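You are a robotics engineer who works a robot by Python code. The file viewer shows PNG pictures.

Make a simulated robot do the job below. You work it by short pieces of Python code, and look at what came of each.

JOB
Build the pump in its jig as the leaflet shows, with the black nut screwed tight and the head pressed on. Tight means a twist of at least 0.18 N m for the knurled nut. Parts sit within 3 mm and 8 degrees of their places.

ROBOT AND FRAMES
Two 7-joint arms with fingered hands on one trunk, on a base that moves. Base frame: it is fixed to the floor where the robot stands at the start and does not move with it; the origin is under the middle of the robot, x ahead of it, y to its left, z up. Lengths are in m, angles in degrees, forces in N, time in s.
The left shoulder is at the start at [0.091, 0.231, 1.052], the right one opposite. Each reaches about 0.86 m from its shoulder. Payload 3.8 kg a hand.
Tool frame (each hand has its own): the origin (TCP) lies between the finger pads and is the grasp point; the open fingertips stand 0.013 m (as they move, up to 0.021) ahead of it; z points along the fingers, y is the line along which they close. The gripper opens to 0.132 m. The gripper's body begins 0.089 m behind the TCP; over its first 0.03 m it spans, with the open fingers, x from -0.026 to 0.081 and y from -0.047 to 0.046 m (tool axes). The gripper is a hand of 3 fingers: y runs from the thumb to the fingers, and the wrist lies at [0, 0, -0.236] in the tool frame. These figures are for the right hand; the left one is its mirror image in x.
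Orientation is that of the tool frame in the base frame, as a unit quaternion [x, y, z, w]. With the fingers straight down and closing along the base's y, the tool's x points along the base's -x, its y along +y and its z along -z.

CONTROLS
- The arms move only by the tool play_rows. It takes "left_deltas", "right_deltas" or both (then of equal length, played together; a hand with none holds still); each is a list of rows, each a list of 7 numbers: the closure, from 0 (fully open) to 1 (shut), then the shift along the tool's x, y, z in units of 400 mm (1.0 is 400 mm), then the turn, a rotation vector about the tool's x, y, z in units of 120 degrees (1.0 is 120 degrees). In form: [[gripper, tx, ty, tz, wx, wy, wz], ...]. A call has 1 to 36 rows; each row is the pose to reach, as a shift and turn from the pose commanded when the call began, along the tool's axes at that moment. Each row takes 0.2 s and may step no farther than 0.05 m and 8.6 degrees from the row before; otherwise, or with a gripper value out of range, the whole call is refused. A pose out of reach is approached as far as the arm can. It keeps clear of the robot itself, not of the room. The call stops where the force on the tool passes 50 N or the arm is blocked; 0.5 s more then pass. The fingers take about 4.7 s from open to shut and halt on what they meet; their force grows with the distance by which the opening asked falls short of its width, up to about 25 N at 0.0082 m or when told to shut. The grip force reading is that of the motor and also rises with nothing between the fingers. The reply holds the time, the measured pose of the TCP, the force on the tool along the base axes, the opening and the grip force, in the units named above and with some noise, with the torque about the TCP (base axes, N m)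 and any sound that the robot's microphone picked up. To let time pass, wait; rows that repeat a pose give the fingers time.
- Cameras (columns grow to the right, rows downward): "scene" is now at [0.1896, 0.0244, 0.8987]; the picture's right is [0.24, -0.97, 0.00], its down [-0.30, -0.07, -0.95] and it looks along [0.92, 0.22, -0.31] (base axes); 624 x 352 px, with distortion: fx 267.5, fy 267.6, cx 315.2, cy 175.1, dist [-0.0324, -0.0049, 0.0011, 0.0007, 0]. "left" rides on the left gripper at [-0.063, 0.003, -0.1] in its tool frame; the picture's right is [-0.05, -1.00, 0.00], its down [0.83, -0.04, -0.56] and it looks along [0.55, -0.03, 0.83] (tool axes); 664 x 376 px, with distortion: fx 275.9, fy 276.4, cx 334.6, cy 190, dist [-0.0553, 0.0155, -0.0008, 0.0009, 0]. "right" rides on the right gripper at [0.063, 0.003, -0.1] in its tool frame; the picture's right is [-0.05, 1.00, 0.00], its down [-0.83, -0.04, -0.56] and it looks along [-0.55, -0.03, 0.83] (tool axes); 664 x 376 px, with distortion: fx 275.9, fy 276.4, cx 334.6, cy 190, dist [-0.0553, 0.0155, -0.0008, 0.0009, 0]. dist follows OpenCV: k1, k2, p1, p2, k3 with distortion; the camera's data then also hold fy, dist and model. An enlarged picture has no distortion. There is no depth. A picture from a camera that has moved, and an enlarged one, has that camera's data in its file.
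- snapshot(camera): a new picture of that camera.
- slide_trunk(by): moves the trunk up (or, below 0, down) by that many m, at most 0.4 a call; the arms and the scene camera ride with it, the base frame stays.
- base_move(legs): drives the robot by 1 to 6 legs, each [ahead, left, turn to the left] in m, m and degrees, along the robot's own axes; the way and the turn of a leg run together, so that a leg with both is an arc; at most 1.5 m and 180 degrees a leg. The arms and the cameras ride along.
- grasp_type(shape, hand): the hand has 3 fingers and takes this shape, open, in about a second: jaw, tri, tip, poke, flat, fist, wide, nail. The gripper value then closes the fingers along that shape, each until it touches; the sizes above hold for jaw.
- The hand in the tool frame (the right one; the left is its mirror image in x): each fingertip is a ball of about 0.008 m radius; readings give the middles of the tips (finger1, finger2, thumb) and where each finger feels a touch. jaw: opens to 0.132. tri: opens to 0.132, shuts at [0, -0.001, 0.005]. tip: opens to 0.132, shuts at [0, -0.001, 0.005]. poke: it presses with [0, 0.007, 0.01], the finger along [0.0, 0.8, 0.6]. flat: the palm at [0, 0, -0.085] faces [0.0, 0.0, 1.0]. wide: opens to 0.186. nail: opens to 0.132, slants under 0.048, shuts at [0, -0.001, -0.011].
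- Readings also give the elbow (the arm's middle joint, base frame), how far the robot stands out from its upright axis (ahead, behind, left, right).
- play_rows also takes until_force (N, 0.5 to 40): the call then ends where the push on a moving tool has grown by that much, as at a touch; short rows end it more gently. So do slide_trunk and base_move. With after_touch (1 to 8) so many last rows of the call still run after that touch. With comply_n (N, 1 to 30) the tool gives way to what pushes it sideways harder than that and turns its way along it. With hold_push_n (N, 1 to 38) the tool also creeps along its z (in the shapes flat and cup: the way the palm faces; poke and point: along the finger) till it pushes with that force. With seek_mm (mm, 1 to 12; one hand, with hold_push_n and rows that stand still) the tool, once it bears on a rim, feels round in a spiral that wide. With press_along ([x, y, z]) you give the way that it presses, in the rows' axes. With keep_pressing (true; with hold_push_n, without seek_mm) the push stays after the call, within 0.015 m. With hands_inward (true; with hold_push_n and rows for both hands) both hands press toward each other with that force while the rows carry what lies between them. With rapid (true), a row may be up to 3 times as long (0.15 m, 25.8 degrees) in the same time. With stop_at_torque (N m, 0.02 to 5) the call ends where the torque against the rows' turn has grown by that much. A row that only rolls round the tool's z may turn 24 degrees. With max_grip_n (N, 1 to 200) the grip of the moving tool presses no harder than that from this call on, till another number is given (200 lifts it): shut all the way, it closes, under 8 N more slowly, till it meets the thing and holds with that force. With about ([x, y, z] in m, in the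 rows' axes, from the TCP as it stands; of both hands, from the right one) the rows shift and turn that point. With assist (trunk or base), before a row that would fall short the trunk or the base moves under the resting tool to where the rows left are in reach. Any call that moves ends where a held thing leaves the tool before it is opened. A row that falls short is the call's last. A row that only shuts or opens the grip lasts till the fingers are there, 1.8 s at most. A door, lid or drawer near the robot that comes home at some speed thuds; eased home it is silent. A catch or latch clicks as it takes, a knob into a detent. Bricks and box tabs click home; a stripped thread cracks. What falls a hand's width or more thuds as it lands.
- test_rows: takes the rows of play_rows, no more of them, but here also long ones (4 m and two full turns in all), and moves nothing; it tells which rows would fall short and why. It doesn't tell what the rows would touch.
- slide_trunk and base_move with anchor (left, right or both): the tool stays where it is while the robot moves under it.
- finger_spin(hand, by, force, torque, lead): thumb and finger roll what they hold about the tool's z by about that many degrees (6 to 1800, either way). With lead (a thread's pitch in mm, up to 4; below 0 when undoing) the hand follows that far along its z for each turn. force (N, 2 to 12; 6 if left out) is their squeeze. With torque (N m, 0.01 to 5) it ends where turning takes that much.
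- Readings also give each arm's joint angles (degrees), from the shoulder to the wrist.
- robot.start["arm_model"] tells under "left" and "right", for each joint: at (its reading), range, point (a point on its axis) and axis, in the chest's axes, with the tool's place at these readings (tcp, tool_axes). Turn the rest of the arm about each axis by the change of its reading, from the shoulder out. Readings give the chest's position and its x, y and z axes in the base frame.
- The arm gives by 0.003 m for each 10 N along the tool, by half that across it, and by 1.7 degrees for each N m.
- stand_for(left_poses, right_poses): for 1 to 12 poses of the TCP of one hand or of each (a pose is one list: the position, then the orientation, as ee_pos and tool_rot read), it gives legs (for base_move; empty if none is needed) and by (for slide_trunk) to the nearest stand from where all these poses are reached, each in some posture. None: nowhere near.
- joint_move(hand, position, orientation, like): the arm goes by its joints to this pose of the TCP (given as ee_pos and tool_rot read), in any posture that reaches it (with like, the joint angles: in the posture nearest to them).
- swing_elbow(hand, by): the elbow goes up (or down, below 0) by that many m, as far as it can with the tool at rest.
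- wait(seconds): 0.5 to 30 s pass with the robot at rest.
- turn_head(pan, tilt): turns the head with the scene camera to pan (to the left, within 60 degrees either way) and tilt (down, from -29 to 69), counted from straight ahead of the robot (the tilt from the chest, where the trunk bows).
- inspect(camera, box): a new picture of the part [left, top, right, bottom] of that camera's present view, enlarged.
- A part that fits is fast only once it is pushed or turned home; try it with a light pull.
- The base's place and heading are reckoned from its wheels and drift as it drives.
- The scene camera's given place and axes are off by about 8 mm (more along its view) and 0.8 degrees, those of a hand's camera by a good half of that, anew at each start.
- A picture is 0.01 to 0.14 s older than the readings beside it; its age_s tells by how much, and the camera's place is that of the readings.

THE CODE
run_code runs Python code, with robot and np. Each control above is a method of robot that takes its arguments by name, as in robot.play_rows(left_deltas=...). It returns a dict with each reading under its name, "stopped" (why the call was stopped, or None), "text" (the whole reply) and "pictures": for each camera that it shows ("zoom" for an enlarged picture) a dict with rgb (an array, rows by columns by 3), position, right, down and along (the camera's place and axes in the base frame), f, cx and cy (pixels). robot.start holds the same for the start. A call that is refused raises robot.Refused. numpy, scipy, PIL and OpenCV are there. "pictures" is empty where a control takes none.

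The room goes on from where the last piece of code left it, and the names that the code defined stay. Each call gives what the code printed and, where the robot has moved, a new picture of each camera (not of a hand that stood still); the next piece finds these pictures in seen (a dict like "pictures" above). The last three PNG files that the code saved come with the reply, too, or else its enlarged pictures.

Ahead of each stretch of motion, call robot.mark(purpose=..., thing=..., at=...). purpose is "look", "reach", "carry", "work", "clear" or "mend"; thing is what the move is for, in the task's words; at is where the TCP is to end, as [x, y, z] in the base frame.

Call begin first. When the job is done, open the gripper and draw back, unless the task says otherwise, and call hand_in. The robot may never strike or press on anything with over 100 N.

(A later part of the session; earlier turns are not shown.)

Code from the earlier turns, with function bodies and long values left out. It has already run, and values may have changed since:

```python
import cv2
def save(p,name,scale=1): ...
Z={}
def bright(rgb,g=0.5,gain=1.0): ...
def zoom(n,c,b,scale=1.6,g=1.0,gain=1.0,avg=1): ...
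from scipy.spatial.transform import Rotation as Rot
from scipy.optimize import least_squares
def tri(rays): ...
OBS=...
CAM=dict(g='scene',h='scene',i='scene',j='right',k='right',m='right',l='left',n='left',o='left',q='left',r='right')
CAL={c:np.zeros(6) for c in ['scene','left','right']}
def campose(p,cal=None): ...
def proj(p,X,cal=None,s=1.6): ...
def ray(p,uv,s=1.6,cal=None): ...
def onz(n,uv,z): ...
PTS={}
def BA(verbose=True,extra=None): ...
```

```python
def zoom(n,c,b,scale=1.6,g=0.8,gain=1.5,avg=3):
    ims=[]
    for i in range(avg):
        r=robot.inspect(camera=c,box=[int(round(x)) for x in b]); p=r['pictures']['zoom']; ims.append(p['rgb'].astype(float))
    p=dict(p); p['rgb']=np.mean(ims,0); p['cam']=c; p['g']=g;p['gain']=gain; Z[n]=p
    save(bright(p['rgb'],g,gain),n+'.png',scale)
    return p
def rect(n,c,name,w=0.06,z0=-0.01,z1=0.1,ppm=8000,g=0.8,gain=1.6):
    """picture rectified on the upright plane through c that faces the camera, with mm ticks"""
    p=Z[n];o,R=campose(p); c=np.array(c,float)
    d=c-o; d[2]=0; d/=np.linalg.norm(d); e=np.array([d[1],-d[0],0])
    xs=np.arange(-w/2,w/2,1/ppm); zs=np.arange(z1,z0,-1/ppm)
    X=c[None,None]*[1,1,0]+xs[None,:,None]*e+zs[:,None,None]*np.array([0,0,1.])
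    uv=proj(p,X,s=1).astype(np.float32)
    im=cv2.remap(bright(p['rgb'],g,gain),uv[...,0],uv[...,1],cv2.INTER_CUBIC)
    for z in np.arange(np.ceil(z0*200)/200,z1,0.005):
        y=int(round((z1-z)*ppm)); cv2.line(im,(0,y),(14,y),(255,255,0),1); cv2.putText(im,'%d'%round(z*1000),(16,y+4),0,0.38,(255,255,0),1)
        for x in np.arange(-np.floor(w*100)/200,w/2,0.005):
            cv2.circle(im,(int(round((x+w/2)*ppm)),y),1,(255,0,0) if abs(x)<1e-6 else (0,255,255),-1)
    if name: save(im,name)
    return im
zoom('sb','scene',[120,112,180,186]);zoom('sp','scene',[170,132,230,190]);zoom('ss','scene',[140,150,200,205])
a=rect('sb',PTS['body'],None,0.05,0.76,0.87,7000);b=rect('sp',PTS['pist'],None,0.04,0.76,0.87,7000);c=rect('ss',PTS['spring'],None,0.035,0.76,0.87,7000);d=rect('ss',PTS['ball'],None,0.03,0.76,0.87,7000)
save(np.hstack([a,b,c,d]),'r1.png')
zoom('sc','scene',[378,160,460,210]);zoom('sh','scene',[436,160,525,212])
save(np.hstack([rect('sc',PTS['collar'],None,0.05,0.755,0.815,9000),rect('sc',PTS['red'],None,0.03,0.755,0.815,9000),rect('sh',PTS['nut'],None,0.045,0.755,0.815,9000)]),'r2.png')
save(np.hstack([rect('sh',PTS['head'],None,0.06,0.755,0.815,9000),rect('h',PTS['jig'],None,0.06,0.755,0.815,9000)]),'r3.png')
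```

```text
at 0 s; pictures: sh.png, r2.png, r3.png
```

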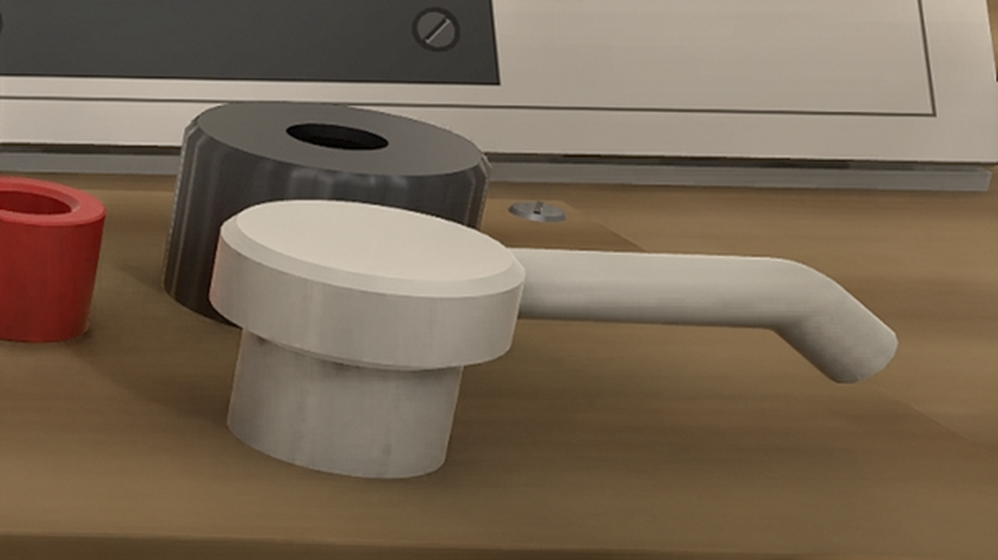

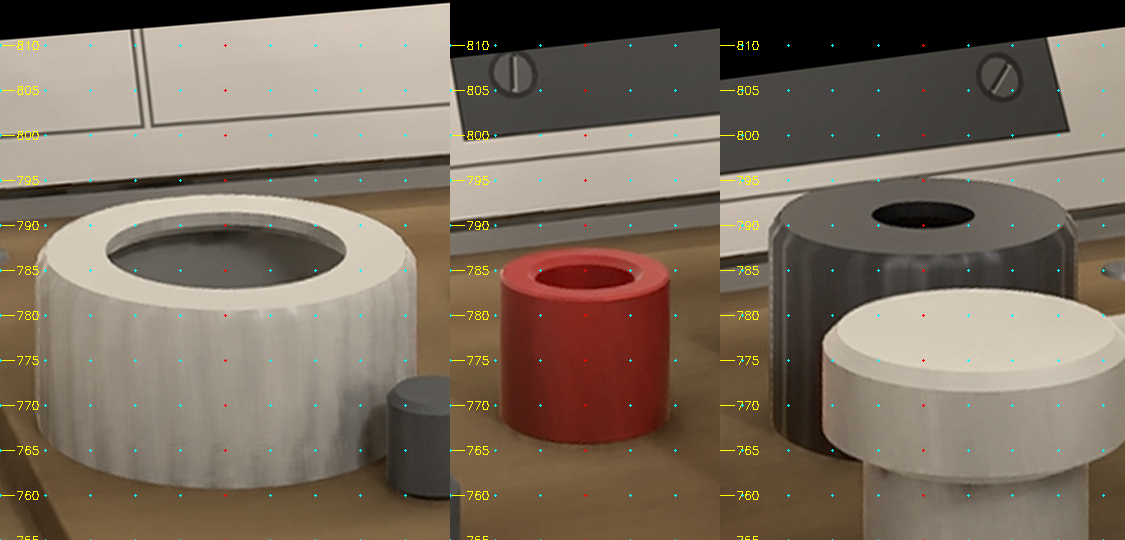

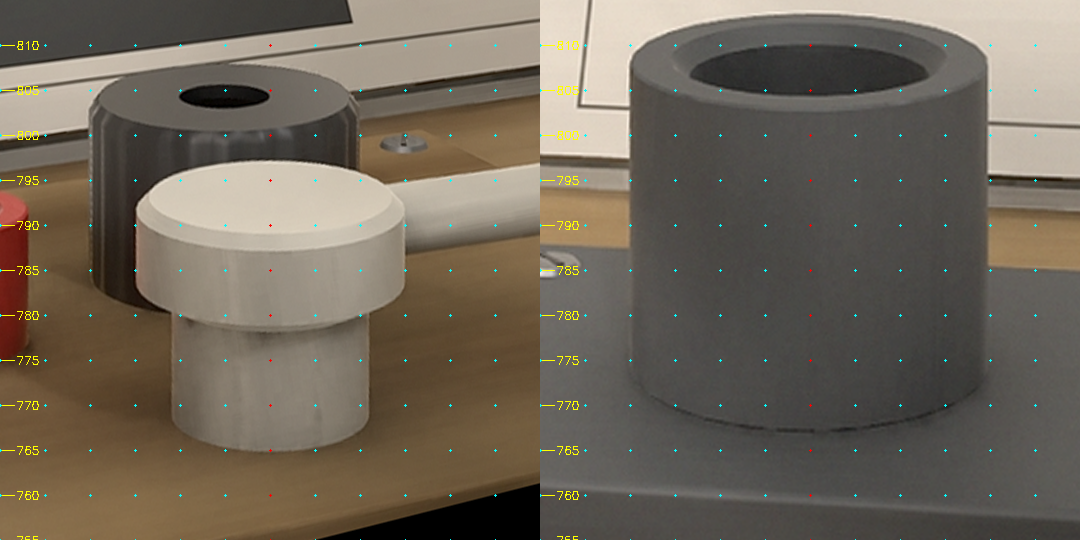

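View /workdir/runs/start0/r1.png

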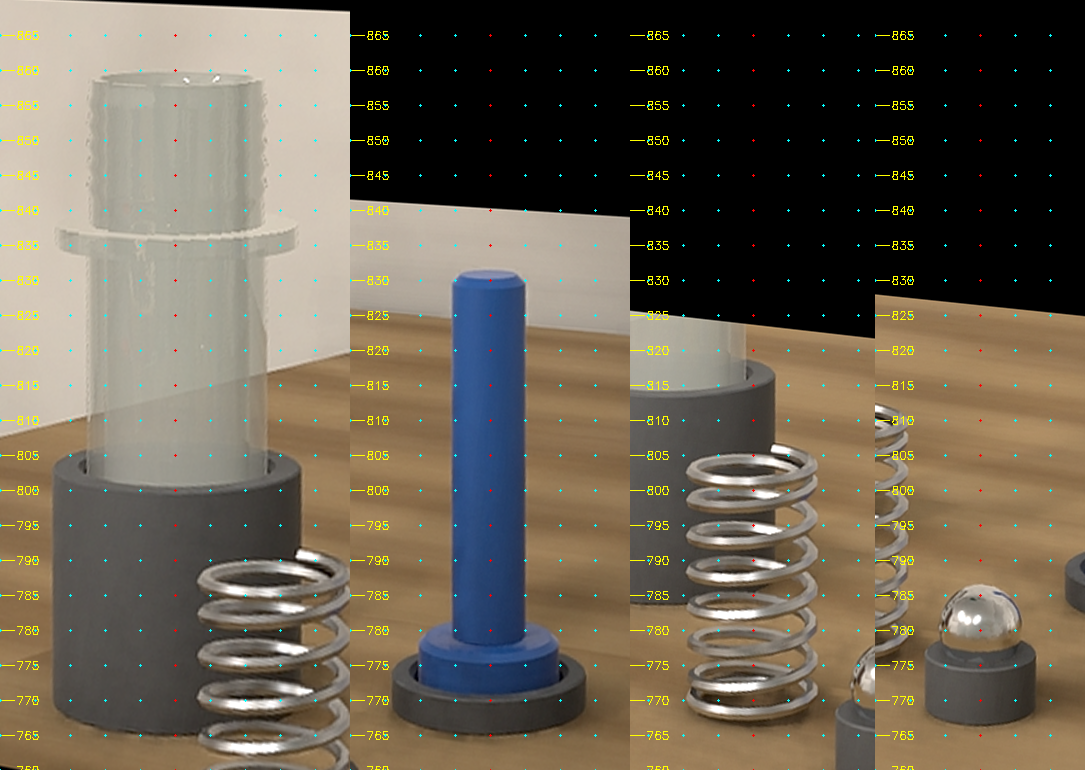

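```python
zoom('lb','left',[300,0,352,32],g=1.0,gain=2.2,avg=8)
zoom('rb','right',[590,115,664,175],g=1.0,gain=1.8,avg=6)
zoom('l2','scene',[370,30,460,76],g=0.8,gain=1.5,avg=3)
```

```text
at 0 s; pictures: lb.png, rb.png, l2.png
```

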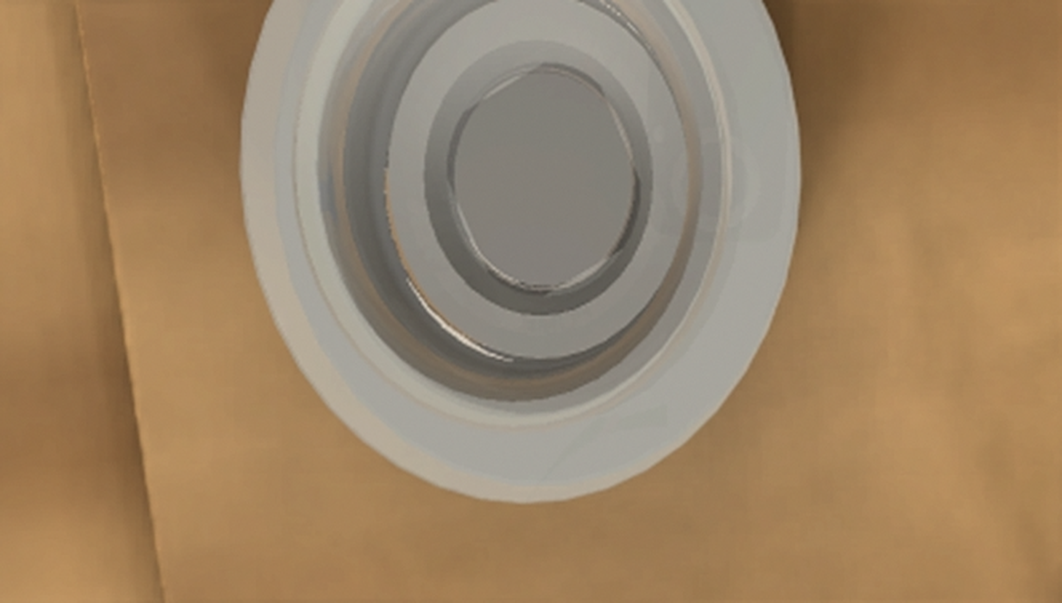

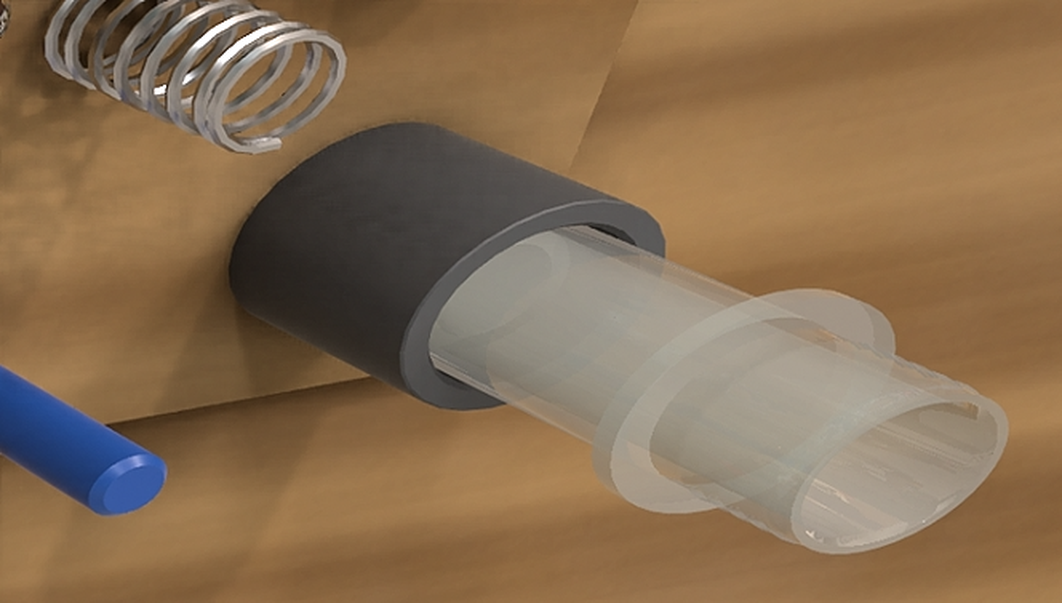

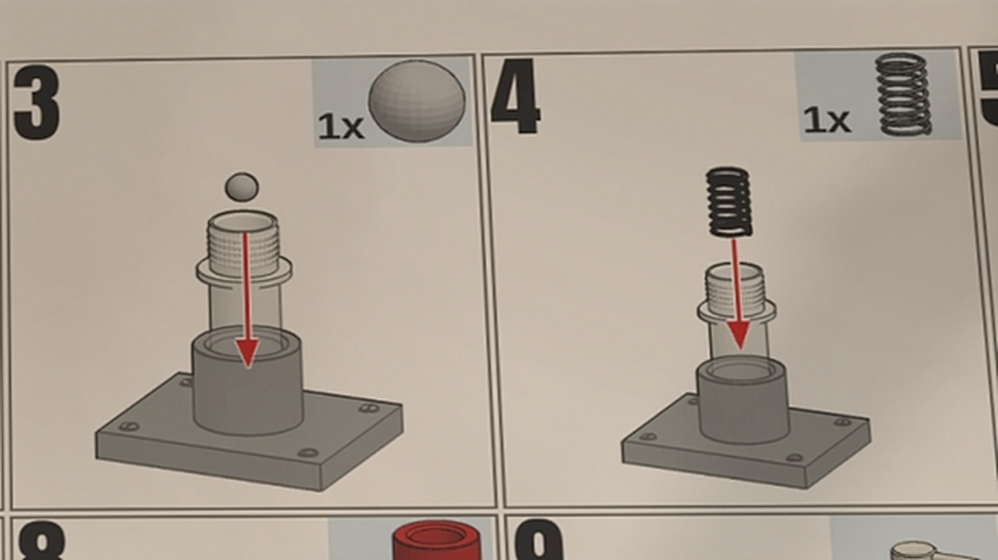

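```python
def top(n,c,name=None,w=0.04,ppm=14000,g=None,gain=None,circles=()):
    """top view on the level plane through c; up=+x, left=+y"""
    p=Z[n]; c=np.array(c,float); t=np.arange(w/2,-w/2,-1/ppm)
    X=c+t[:,None,None]*np.array([1.,0,0])+t[None,:,None]*np.array([0,1.,0])
    uv=proj(p,X,s=1).astype(np.float32)
    im=cv2.remap(bright(p['rgb'],g or p.get('g',0.8),gain or p.get('gain',1.5)),uv[...,0],uv[...,1],cv2.INTER_CUBIC)
    m=w/2*ppm
    for r in circles:
        for a in np.arange(0,360,6): cv2.circle(im,(int(round(m+r*ppm*np.cos(np.radians(a)))),int(round(m+r*ppm*np.sin(np.radians(a))))),1,(0,255,0),-1)
    cv2.drawMarker(im,(int(m),int(m)),(255,0,0),cv2.MARKER_CROSS,12,1)
    if name: save(im,name)
    return im
c=onz('lb',(545,177),0.781);print(c)
a=top('lb',c,None,0.026,22000).astype(float); a=np.clip((a-90)*3,0,255).astype(np.uint8)
b=top('q',[0.5005,0.1304,0.779],None,0.04,22000*0.026/0.04,g=0.55,gain=4,circles=[0.0132])
save(np.hstack([a[:570,:570],b[:570,:570]]),'t.png')
r=robot.snapshot(camera='scene');print(r.keys());print(r['text'])
```

```text
[0.4993 0.3639 0.781 ]
dict_keys(['stopped', 'text', 'taken', 'pictures'])
taken
at 0 s; pictures: t.png
```

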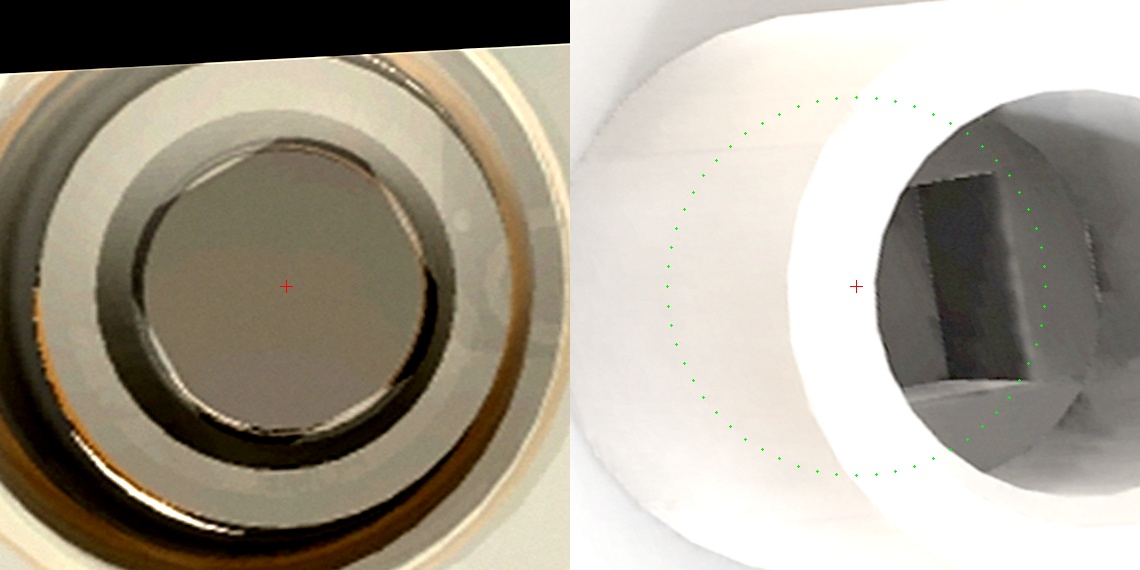

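```python
from scipy.interpolate import BSpline
R0=Rot.from_quat([0,1,0,0])
def Ryaw(a): return Rot.from_euler('z',a,degrees=True)*R0
def yaw_of(R):
    y=R.as_matrix()[:,1]; return np.degrees(np.arctan2(-y[0],y[1]))
LAST=dict(robot.start)
CMD={h:[np.array(LAST[h+'_ee_pos'],float),Rot.from_quat(LAST[h+'_tool_rot']),0.0] for h in ['left','right']}
def meas(h): return np.array(LAST[h+'_ee_pos'],float),Rot.from_quat(LAST[h+'_tool_rot'])
def G(gap): return float(np.clip(1-gap/0.132,0,1))
def torows(h,poses):
    p0,Rc,_=CMD[h]
    return [[float(g)]+list(map(float,Rc.inv().apply(p-p0)/0.4))+list(map(float,np.degrees((Rc.inv()*R).as_rotvec())/120)) for p,R,g in poses]
def path(h,pts,R=None,g=None,n=None,v=0.12,w=30,rwin=(0,1),gwin=(0,1),start=None,blend=0.03):
    """smooth path through corner points (corners rounded), eased at both ends"""
    p0,Ra,g0=start or CMD[h]; R=Ra if R is None else R; g=g0 if g is None else g
    P=[p0]+[np.array(p,float) for p in pts]; D=[P[0]]
    for i in range(1,len(P)-1):
        a,b,c=P[i-1:i+2]; la,lc=np.linalg.norm(b-a),np.linalg.norm(c-b)
        bl=blend[i-1] if np.ndim(blend) else blend
        s=b+(a-b)/la*min(bl,la*(1 if i==1 else .5)); e=b+(c-b)/lc*min(bl,lc*(1 if i==len(P)-2 else .5))
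        D+=[(1-t)**2*s+2*t*(1-t)*b+t*t*e for t in np.linspace(0,1,20)]
    D=np.array(D+[P[-1]]); S=np.r_[0,np.cumsum(np.linalg.norm(np.diff(D,axis=0),axis=1))]+np.arange(len(D))*1e-12
    rv=(R*Ra.inv()).as_rotvec(); ang=np.degrees(np.linalg.norm(rv))
    if n is None: n=int(np.clip(np.ceil(max(S[-1]/v,ang/w/(rwin[1]-rwin[0]),abs(g-g0)*4.7/(gwin[1]-gwin[0]))/0.2),2,36))
    def ease(t,a=0.25):
        t=np.clip(t,0,1); k=1/(1-a)
        return k*t*t/(2*a) if t<a else (1-k*(1-t)**2/(2*a) if t>1-a else k*(t-a/2))
    out=[]
    for i in range(1,n+1):
        t=i/n; s=ease(t)*S[-1]
        out.append((np.array([np.interp(s,S,D[:,k]) for k in range(3)]),Rot.from_rotvec(rv*ease((t-rwin[0])/(rwin[1]-rwin[0])))*Ra,g0+(g-g0)*np.clip((t-gwin[0])/(gwin[1]-gwin[0]),0,1)))
    return out
def show(h,r=None):
    r=r or LAST; p,R=meas(h)
    print('t',r['t'],'stopped',r['stopped'],'| pos',p,'cmd',CMD[h][0],'yaw %.2f'%yaw_of(R),'z',R.as_matrix()[:,2])
    print('  F',r[h+'_contact_force'],'T',r[h+'_ft_torque'],'gap',r[h+'_finger_gap'],'grip',r[h+'_grasp_force'],'tips',np.array(r[h+'_fingertips']).tolist(),'j',r[h+'_joint angles'])
    ex={k:v for k,v in r.items() if k not in robot.start}
    if ex: print('  ',ex)
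def play(h,poses,**kw):
    global LAST
    r=robot.play_rows(**{h+'_deltas':torows(h,poses)},**kw); LAST=r
    CMD[h]=list(poses[-1])
    if r['stopped'] or any(k in kw for k in ['hold_push_n','comply_n']):
        CMD[h][0],CMD[h][1]=meas(h)
    show(h); return r
def test(h,poses): print(robot.test_rows(**{h+'_deltas':torows(h,poses)})['text'])
B=PTS['body'];J=PTS['jig']
def P3(p,z): return np.array([p[0],p[1],z])
test('left',[(P3(B,0.89),Ryaw(40),.6),(P3(B,0.855),Ryaw(40),.6),(P3(B,0.93),Ryaw(40),.6),(P3(J,0.93),Ryaw(19),.6),(P3(J,0.86),Ryaw(19),.6),(P3(J,0.92),Ryaw(19),.6),(P3(PTS['ball'],0.86),Ryaw(120),.6),(P3(PTS['ball'],0.79),Ryaw(120),.6),(P3(J,0.88),Ryaw(60),.6)])
test('right',[(P3(PTS['collar'],0.79),Ryaw(0),.6),(P3(J,0.93),Ryaw(19),.6),(P3(J,0.85),Ryaw(19),.6),(P3(J,0.87),Ryaw(100),.6),(P3(J,0.87),Ryaw(0),.6),(P3(J,0.87),Ryaw(-100),.6)])
```

```text
every row is in reach
left fingertips at the last pose, as now bent (base frame): [[0.442, 0.178, 0.875], [0.43, 0.157, 0.875], [0.566, 0.093, 0.876]]
every row is in reach
right fingertips at the last pose, as now bent (base frame): [[0.575, 0.13, 0.865], [0.571, 0.107, 0.865], [0.426, 0.144, 0.866]]
at 0 s; pictures: scene
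```

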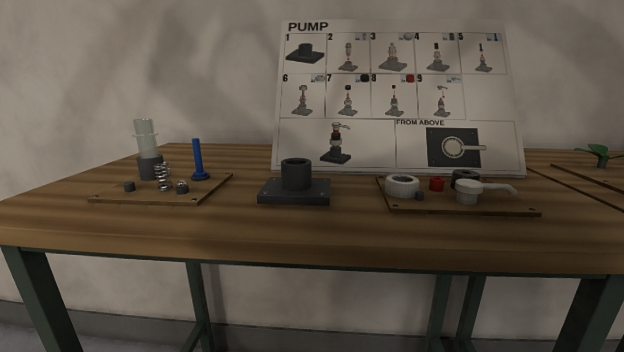

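```python
robot.mark(purpose='reach',thing='pump body',at=[0.498,0.363,0.856])
r=play('left',path('left',[[0.4977,0.3627,0.96],[0.4977,0.3627,0.89]],Ryaw(40),G(0.05),blend=0.06))
print(r['text'])
for c,p in r['pictures'].items(): print(c,{k:v for k,v in p.items() if k!='rgb'})
```

```text
t 3.5 stopped None | pos [0.4969 0.3641 0.8885] cmd [0.4977 0.3627 0.89  ] yaw 40.24 z [-0.0007  0.0019 -1.    ]
  F [0.2, 0.5, 0.2] T [-0.03, -0.02, -0.01] gap 0.0479 grip 0.2 tips [[-0.0121, 0.032, 0.0053], [0.0121, 0.032, 0.0048], [0.0, -0.0309, 0.0041]] j [139.4, 94.6, -105.4, 103.6, -72.5, 84.8, -15.7]
   {"left joints allow a turn about the tool's z of": [150.0, -190.0]}
t: 3.5
left_ee_pos: [0.4969, 0.3641, 0.8885]
left_tool_rot: [-0.344, 0.939, 0.001, 0.0]
left_contact_force: [0.2, 0.5, 0.2]
left_ft_torque: [-0.03, -0.02, -0.01]
left_finger_gap: 0.0479
left_grasp_force: 0.2
left_shape: jaw
left_fingertips: [[-0.0121, 0.032, 0.0053], [0.0121, 0.032, 0.0048], [0.0, -0.0309, 0.0041]]
left_joint angles: [139.4, 94.6, -105.4, 103.6, -72.5, 84.8, -15.7]
left_elbow: [0.2363, 0.5094, 1.1438]
right_ee_pos: [0.3627, -0.0839, 1.0822]
right_tool_rot: [0.001, 1.0, 0.0, 0.001]
right_contact_force: [-1.2, 0.5, 0.1]
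right_ft_torque: [-0.01, 0.03, -0.02]
right_finger_gap: 0.1319
right_grasp_force: 0.0
right_shape: jaw
right_fingertips: [[0.0128, 0.0747, 0.0047], [-0.0114, 0.0738, 0.0051], [0.0001, -0.0747, 0.0038]]
right_joint angles: [137.0, 55.8, -50.0, 108.5, 125.2, -115.2, 6.7]
right_elbow: [0.3682, -0.3465, 1.1785]
left joints allow a turn about the tool's z of: [150.0, -190.0]
trunk travel left (down, up): [-0.332, 0.149]
robot x, y, heading: [-0.0016, 0.0018, -0.1]
stands out: [0.568, 0.282, 0.583, 0.417]
chest position: [0.0501, -0.0002, 1.0315]
chest axes: [[0.8621, 0.0, -0.5067], [0.0, 1.0, 0.0], [0.5067, 0.0, 0.8621]]
head pan, tilt: [13.7, 17.9]
at 4 s; pictures: scene, left
```

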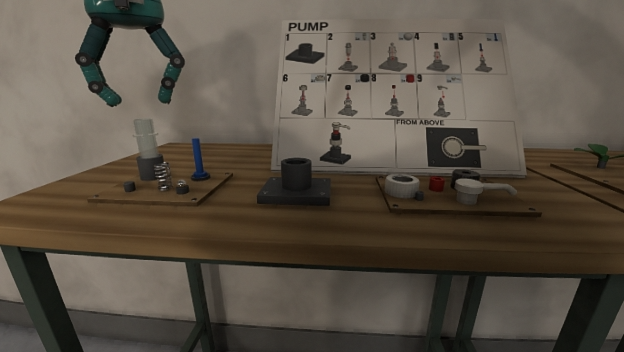

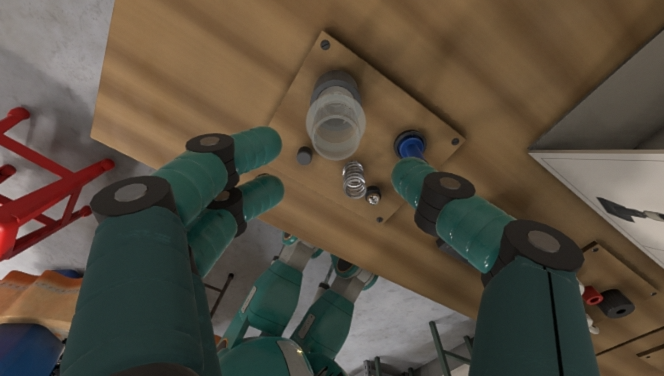

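```python
zoom('A1','left',[260,30,480,235]);zoom('A2','scene',[60,0,240,150]);zoom('A3','left',[290,65,390,170])
for n in ['A1','A2','A3']: print({k:v for k,v in Z[n].items() if k!='rgb'})
for k in ['lNR','lNL','ball','pegL','body','spring']: print(k,proj(Z['A1'],PTS[k]))
p,R=meas('left')
tips=p+R.apply(LAST['left_fingertips']);print(tips)
print(proj(Z['A1'],tips),proj(Z['A2'],tips))
for i in range(4):
    q=robot.inspect(camera='left',box=[290,65,390,170])['pictures']['zoom'];print(q['position'],q['along'],q['right'])
print(R.inv().apply(q['position']-p))
```

```text
{'position': array([0.5447, 0.4071, 0.9902]), 'right': array([ 0.6849, -0.7286, -0.0023]), 'down': array([-0.6046, -0.57  ,  0.5563]), 'along': array([-0.4067, -0.3796, -0.831 ]), 'f': 495.4, 'cx': 266.3, 'cy': 294.5, 'age_s': 0.042, 'cam': 'left', 'g': 0.8, 'gain': 1.5}
{'position': array([0.1896, 0.0244, 0.8986]), 'right': array([ 0.236 , -0.9718,  0.    ]), 'down': array([-0.2986, -0.0725, -0.9516]), 'along': array([ 0.9248,  0.2246, -0.3072]), 'f': 577.1, 'cx': 687.8, 'cy': 404.5, 'age_s': 0.044, 'cam': 'scene', 'g': 0.8, 'gain': 1.5}
{'position': array([0.5447, 0.4071, 0.9902]), 'right': array([ 0.6849, -0.7286, -0.0023]), 'down': array([-0.6046, -0.57  ,  0.5563]), 'along': array([-0.4067, -0.3796, -0.831 ]), 'f': 978.1, 'cx': 312.6, 'cy': 447.4, 'age_s': 0.042, 'cam': 'left', 'g': 0.8, 'gain': 1.5}
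lNR [551.1461 566.6778]
lNL [211.6801 382.0929]
ball [533.4378 510.0237]
pegL [333.7994 395.3259]
body [421.8098 363.9844]
spring [480.0989 484.0253]
[[0.4855 0.3964 0.8833]
 [0.467  0.3807 0.8838]
 [0.5169 0.3405 0.8843]]
[[196.698  348.5159]
 [212.0965 485.6447]
 [608.6665 441.8654]] [[386.0459 388.8078]
 [372.1182 389.6806]
 [563.1337 384.386 ]]
[0.5447 0.4071 0.9902] [-0.4067 -0.3796 -0.831 ] [ 0.6849 -0.7286 -0.0023]
[0.5447 0.4071 0.9902] [-0.4067 -0.3796 -0.831 ] [ 0.6849 -0.7286 -0.0023]
[0.5447 0.4071 0.9902] [-0.4067 -0.3796 -0.831 ] [ 0.6849 -0.7286 -0.0023]
[0.5447 0.4071 0.9902] [-0.4067 -0.3796 -0.831 ] [ 0.6849 -0.7286 -0.0023]
[-0.0643  0.0021 -0.1017]
at 4 s; pictures: A1.png, A2.png, A3.png
```

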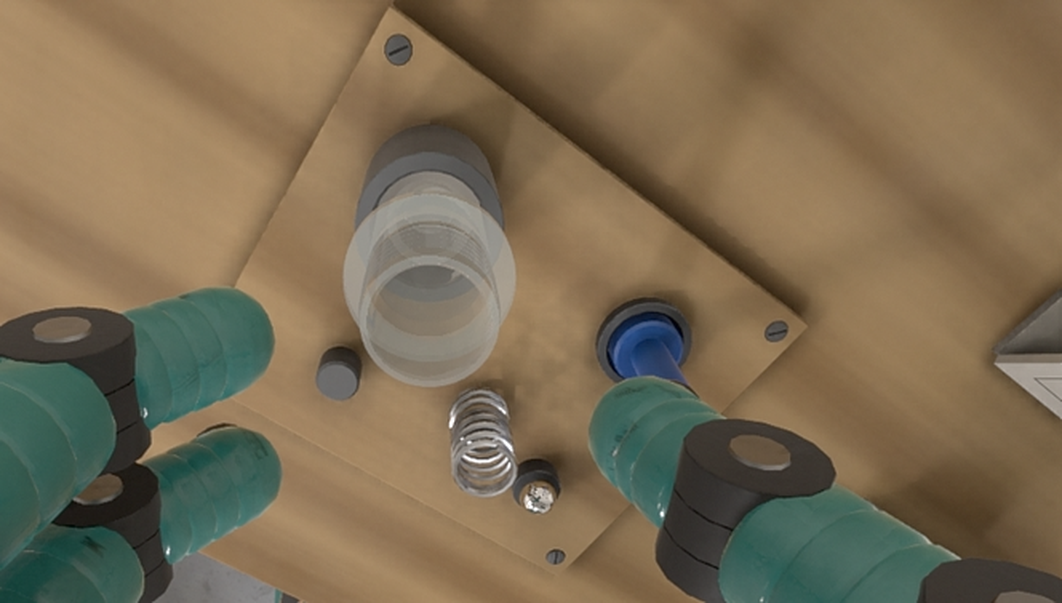

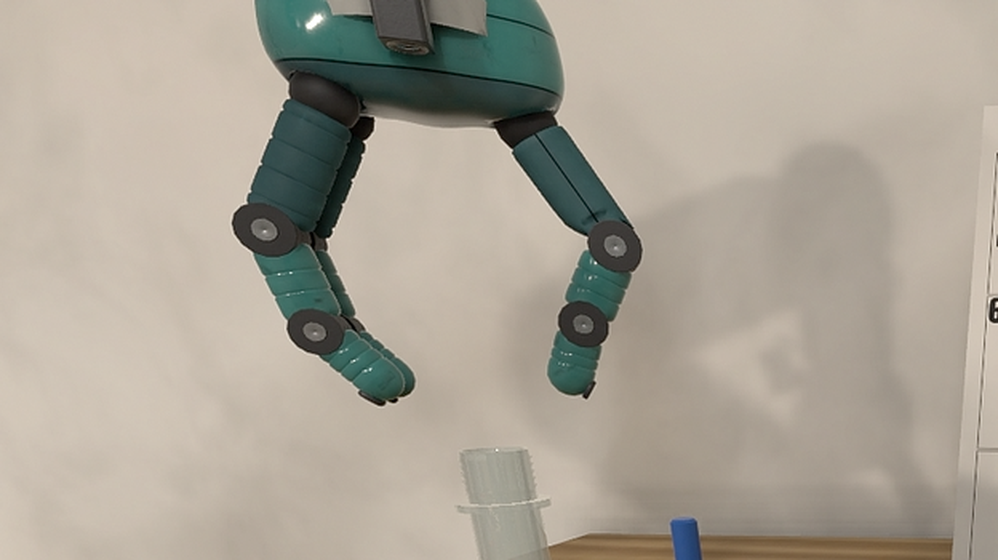

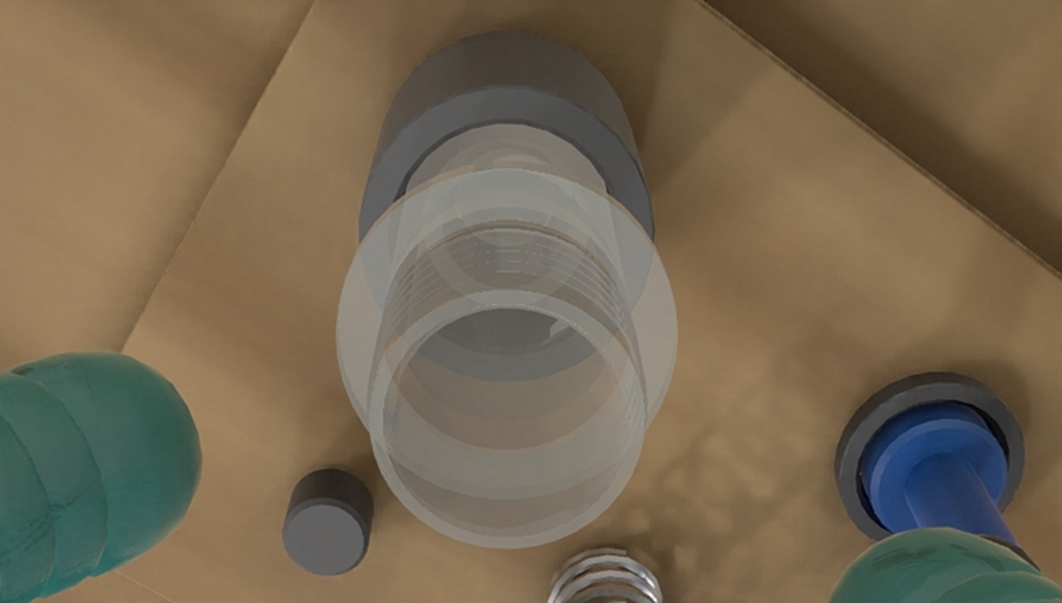

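```python
TH=np.radians(np.arange(0,360,2))
def circ(c,r): return np.array(c)+r*np.c_[np.cos(TH),np.sin(TH),0*TH]
def cen(n,uv,r,z):
    uv=np.array(uv,float);u=uv.copy()
    for i in range(4):
        q=proj(Z[n],circ(onz(n,u,z),r)); u+=uv-(q.min(0)+q.max(0))/2
    return tuple(u)
OBS['lNR']['A1']=(555.5,557);OBS['ball']['A1']=(538.5,497.5);OBS['pegL']['A3']=(325,540);OBS['body']['A3']=cen('A3',(507.5,419),0.0122,0.856)
OBS['spring']['A1']=(484,468);OBS['lFR']=dict(g=(889,377),A1=(776.5,330.5))
OBS['A_f1']=dict(A1=(219,343),A2=(393,376));OBS['A_f2']=dict(A1=(233,477),A2=(381,378));OBS['A_th']=dict(A1=(641,428),A2=(570,373))
KN={}
pm=(meas('left')[0]+CMD['left'][0])/2
for k,t in zip(['A_f1','A_f2','A_th'],pm+meas('left')[1].apply(LAST['left_fingertips'])): KN[k]=t
def extra(cal,P): return np.concatenate([(P[k]-v)/0.0012 for k,v in KN.items()])
BA(extra=extra)
for k in KN: print(k,(PTS[k]-KN[k])*1000)
```

```text
scene [-5.8292  7.5951 -8.7519] [ 0.0655 -0.0624  0.0126] sd [1.8229 1.48   1.7594]
left [-2.197   2.9329  3.3367] [0.5255 0.0532 0.0581] sd [0.9085 0.8894 1.2386]
right [0.406  1.5068 0.7239] [0.0917 0.0145 0.1226] sd [2.0621 2.0711 2.1231]
jNL [0.4677 0.1631 0.7709] sd [1.1 1.2 0.9] {'h': 0.2, 'm': 0.2, 'n': 0.1}
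jNR [0.4796 0.092  0.7709] sd [1.2 1.4 0.9] {'h': 0.2, 'm': 0.1, 'n': 0.1}
jFL [0.521  0.172  0.7709] sd [1.1 1.2 0.9] {'h': 0.0, 'n': 0.0}
jFR [0.5328 0.1008 0.7709] sd [1.3 1.4 0.9] {'h': 0.1, 'm': 0.1}
lNL [0.4155 0.3799 0.7649] sd [0.8 0.8 0.9] {'g': 0.2, 'k': 0.1, 'l': 0.2}
lNR [0.4377 0.2455 0.7648] sd [0.9 1.  0.9] {'g': 0.1, 'k': 0.2, 'l': 0.2, 'A1': 0.1}
rNL [0.4778 0.0043 0.7649] sd [1.5 1.7 0.9] {'i': 0.1, 'j': 0.1, 'o': 0.1}
rNR [ 0.5033 -0.1498  0.7649] sd [2.  2.3 0.9] {'i': 0.1, 'j': 0.1}
rFL [0.5826 0.0218 0.7649] sd [1.7 1.7 0.9] {'i': 0.1, 'j': 0.1}
rFR [ 0.6082 -0.1325  0.7649] sd [2.2 2.3 0.9] {'i': 0.2, 'j': 0.1}
ball [0.4559 0.277  0.7768] sd [0.8 0.9 0.9] {'g': 0.4, 'k': 0.3, 'l': 0.2, 'A1': 0.2}
pist [0.5122 0.2899 0.8259] sd [1.  1.1 0.9] {'g': 0.3, 'k': 0.2}
pegL [0.4433 0.3518 0.7761] sd [0.7 0.7 0.9] {'g': 0.1, 'k': 0.0, 'l': 0.4, 'A3': 0.4}
pegR [ 0.5039 -0.025   0.7738] sd [1.6 1.8 1. ] {'i': 0.1, 'j': 0.1, 'o': 0.1}
red [ 0.5465 -0.0516  0.7803] sd [1.8 1.9 1.1] {'i': 0.1, 'j': 0.1}
nut [ 0.5618 -0.0907  0.787 ] sd [2.  2.1 1.1] {'i': 0.1, 'j': 0.1}
collar [ 0.5255 -0.0047  0.7829] sd [1.7 1.7 1. ] {'i': 0.0, 'j': 0.0}
head [ 0.5126 -0.081   0.7889] sd [1.8 2.  1.1] {'i': 0.1, 'j': 0.1}
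body [0.4989 0.367  0.8545] sd [0.8 0.8 0.8] {'g': 0.1, 'k': 0.7, 'A3': 0.5}
spring [0.4612 0.3093 0.7993] sd [0.7 0.8 0.9] {'g': 0.1, 'k': 0.0, 'l': 0.1, 'A1': 0.1}
jig [0.5004 0.1319 0.8042] sd [1.1 1.3 0.9] {'h': 0.2, 'n': 0.1}
lFR [0.5425 0.2631 0.7649] sd [1.  1.  0.9] {'g': 0.2, 'A1': 0.1}
A_f1 [0.4858 0.3954 0.8845] sd [0.7 0.8 0.8] {'A1': 0.2, 'A2': 0.1}
A_f2 [0.4682 0.3803 0.8843] sd [0.7 0.8 0.8] {'A1': 0.2, 'A2': 0.2}
A_th [0.5183 0.3405 0.885 ] sd [0.8 0.8 0.8] {'A1': 0.3, 'A2': 0.3}
A_f1 [-0.0282 -0.3006  0.4559]
A_f2 [ 0.7808  0.248  -0.2171]
A_th [ 1.024   0.6881 -0.0466]
at 4 s; pictures: none, as the robot has not moved
```

```python
def hold(h,g=None,n=1):
    p,R,g0=CMD[h]; return [(p.copy(),R,g0 if g is None else g)]*n
robot.mark(purpose='reach',thing='pump body',at=[0.5002,0.3642,0.851])
r=play('left',path('left',[[0.5002,0.3642,0.87],[0.5002,0.3642,0.851]],None,G(0.034),n=5))
r=play('left',hold('left',1.0),max_grip_n=12)
zoom('B1','left',[240,100,440,240]);zoom('B2','scene',[90,80,210,185]);
```

```text
t 5.0 stopped None | pos [0.501  0.3646 0.8504] cmd [0.5002 0.3642 0.851 ] yaw 40.13 z [-0.0019 -0.0007 -1.    ]
  F [-0.1, 0.0, -0.2] T [0.0, -0.01, 0.02] gap 0.0341 grip 0.0 tips [[-0.0118, 0.0255, 0.0052], [0.0117, 0.025, 0.0059], [0.0005, -0.0264, 0.0039]] j [134.6, 93.9, -106.3, 104.5, -74.7, 79.2, -15.3]
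   {"left joints allow a turn about the tool's z of": [150.0, -190.0]}
t 6.7 stopped None | pos [0.5009 0.3647 0.8506] cmd [0.5002 0.3642 0.851 ] yaw 40.13 z [-0.0019 -0.0007 -1.    ]
  F [-1.3, -0.1, -0.3] T [0.02, -0.01, 0.0] gap 0.0185 grip 11.8 tips [[-0.0124, 0.0177, 0.0047], [0.0121, 0.016, 0.0052], [0.0001, -0.0166, 0.0043]] j [134.6, 93.9, -106.3, 104.5, -74.7, 79.2, -15.3]
   {'left_mean force': [-0.2, -0.07, 0.38], 'left_touch': [[-0.0074, 0.0126, 0.005], [0.0072, 0.0114, 0.0049], [0.0001, -0.0115, 0.0044]], 'right_mean force': [0.0, -0.11, 0.16], "left joints allow a turn about the tool's z of": [150.0, -190.0]}
at 7 s; pictures: scene, left, B1.png, B2.png
```

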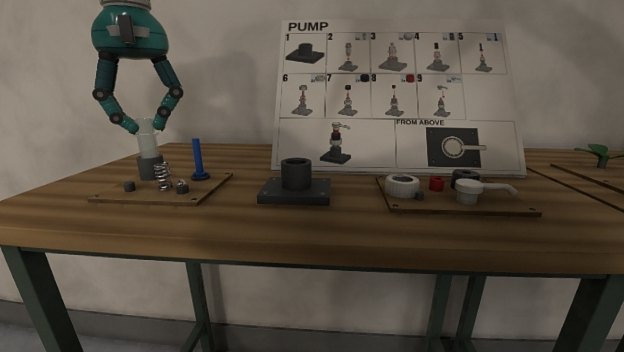

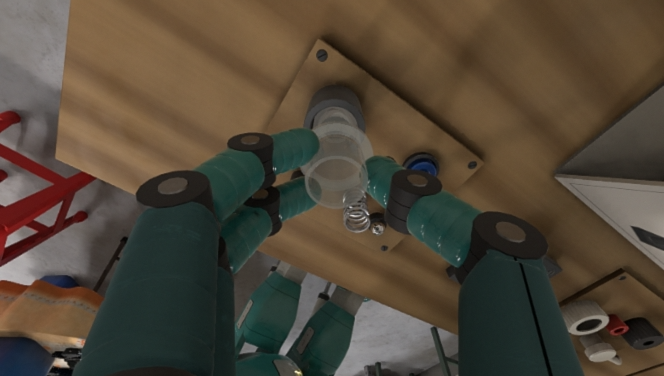

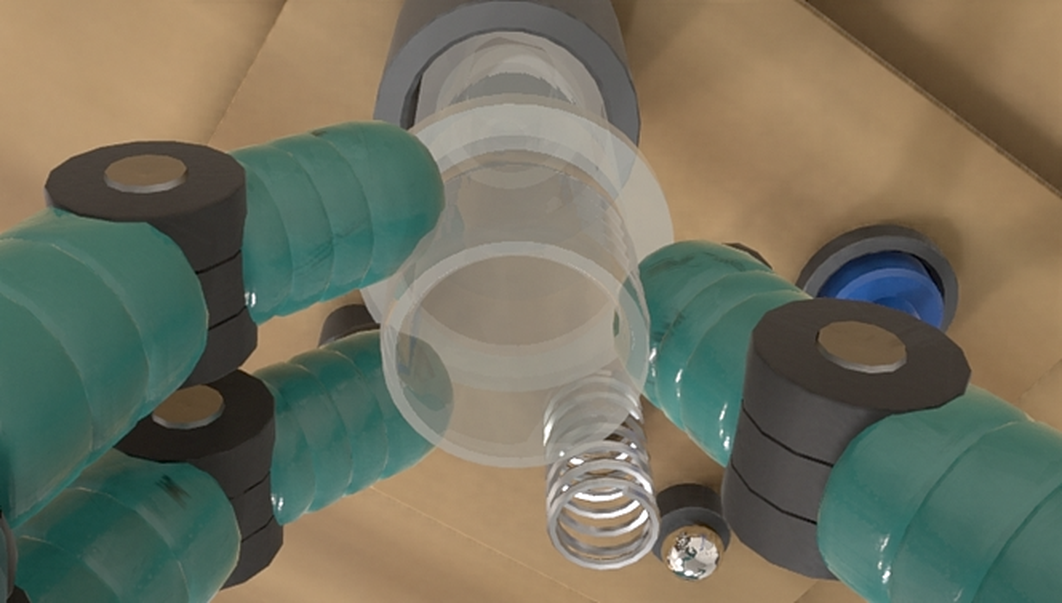

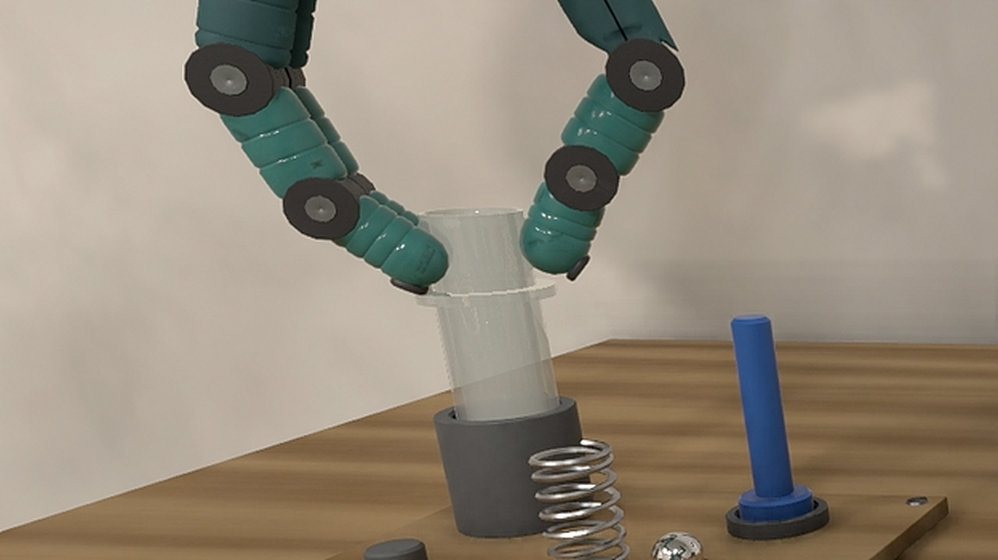

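```python
robot.mark(purpose='carry',thing='pump body',at=[0.501,0.129,0.857])
r=play('left',path('left',[[0.5002,0.3642,0.94],[0.5012,0.1288,0.94],[0.5012,0.1288,0.901]],Ryaw(18.5),v=0.10,rwin=(0.3,0.9),blend=[0.04,0.03]))
zoom('C1','left',[250,60,430,220]);zoom('C2','scene',[240,60,350,185]);
save(rect('C2',PTS['jig'],None,0.07,0.79,0.91,7000),'r1.png')
```

```text
t 10.4 stopped None | pos [0.5014 0.1311 0.9004] cmd [0.5012 0.1288 0.901 ] yaw 18.53 z [-0.003  -0.0066 -1.    ]
  F [-0.1, 0.1, 0.8] T [0.0, -0.02, 0.0] gap 0.0185 grip 12.1 tips [[-0.0124, 0.0177, 0.0047], [0.0121, 0.016, 0.0052], [0.0001, -0.0166, 0.0043]] j [141.7, 64.6, -98.8, 103.9, -66.8, 80.3, -7.2]
   {'left_touch': [[-0.0078, 0.0129, 0.0054], [0.0069, 0.0121, 0.0051], [0.0002, -0.0108, 0.0039]], "left joints allow a turn about the tool's z of": [170.0, -190.0]}
at 10 s; pictures: scene, left, C1.png, C2.png, r1.png
```

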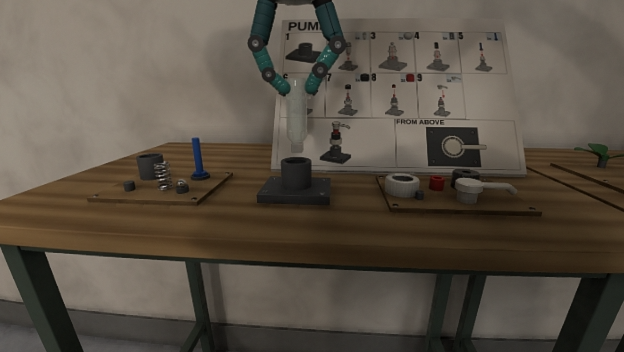

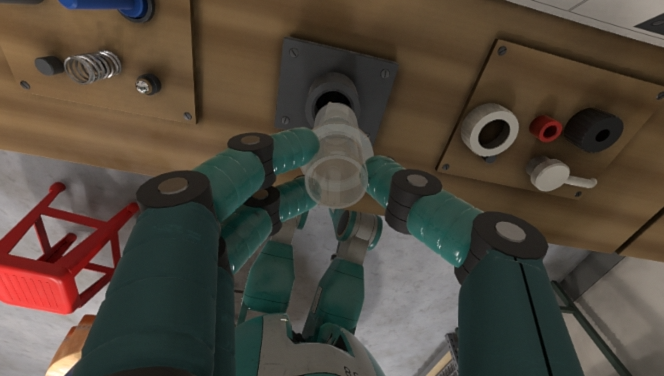

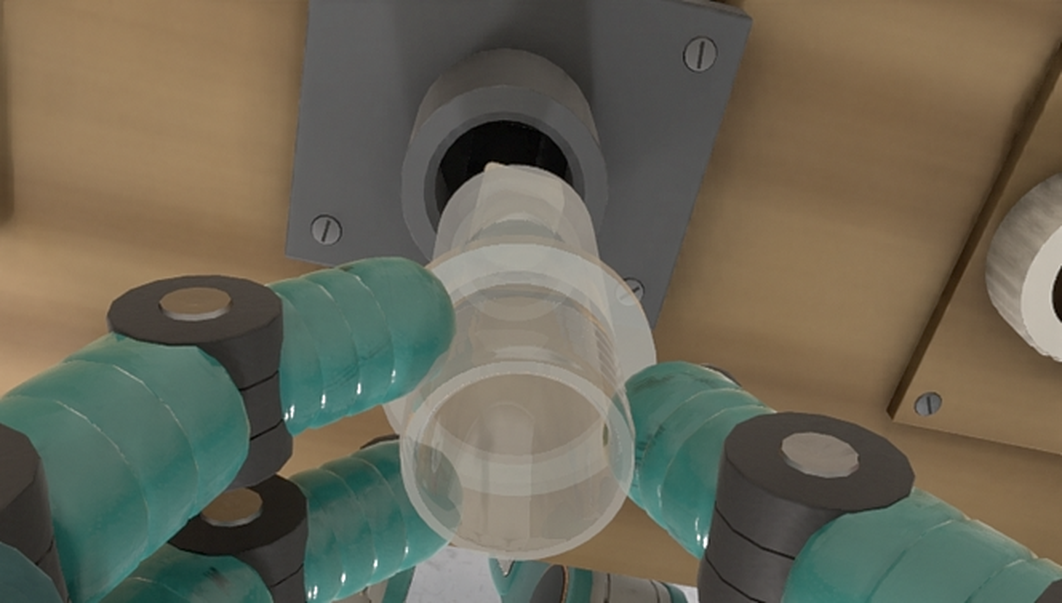

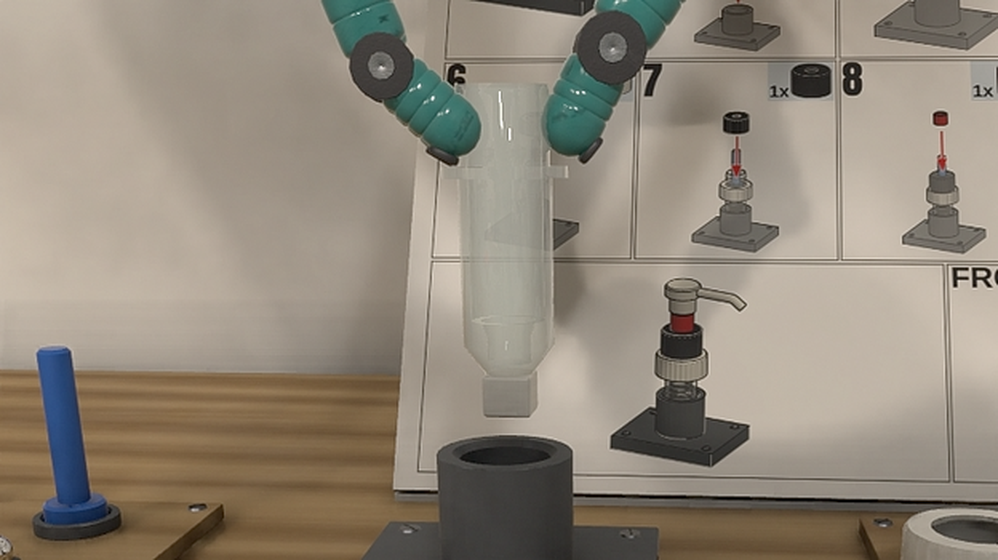

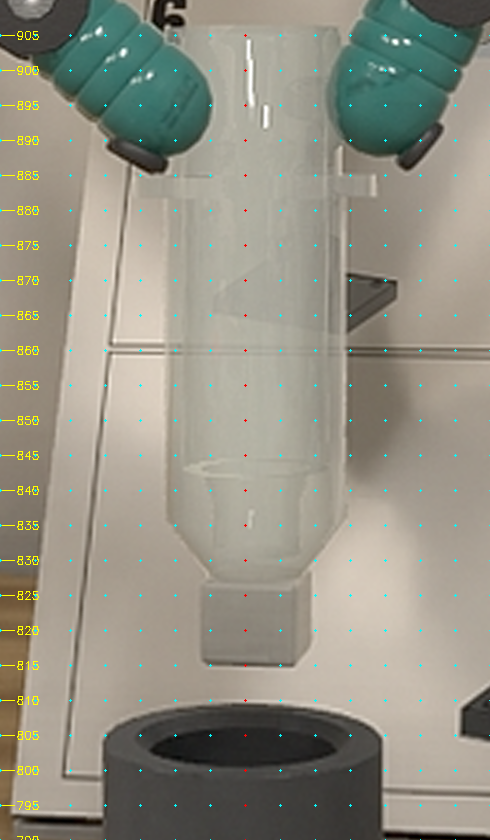

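```python
zoom('C3','left',[265,25,415,150]);zoom('C4','left',[430,30,664,215]);zoom('C5','right',[440,110,600,260]);
for n,ks in dict(C3=['jNL','jFL','jFR','jig'],C4=['rNL','rFL','rNR','red','nut','collar','head']).items():
    for k in ks: print(n,k,proj(Z[n],PTS[k]))
print(Z['C2']['position'],Z['C5']['position'],Z['C3']['position'])
```

```text
C3 jNL [272.6191 456.9789]
C3 jFL [311.2181 131.1242]
C3 jFR [746.6529 233.596 ]
C3 jig [499.7384 408.4539]
C4 rNL [303.1145 445.7371]
C4 rFL [490.0856  70.907 ]
C4 rNR [738.8339 532.2709]
C4 red [646.6247 330.7665]
C4 nut [822.9964 340.338 ]
C4 collar [458.0004 342.4667]
C4 head [653.0711 482.2286]
[0.1895 0.0244 0.8977] [ 0.2998 -0.0794  1.1829] [0.561  0.1535 1.0012]
at 10 s; pictures: C3.png, C4.png, C5.png
```

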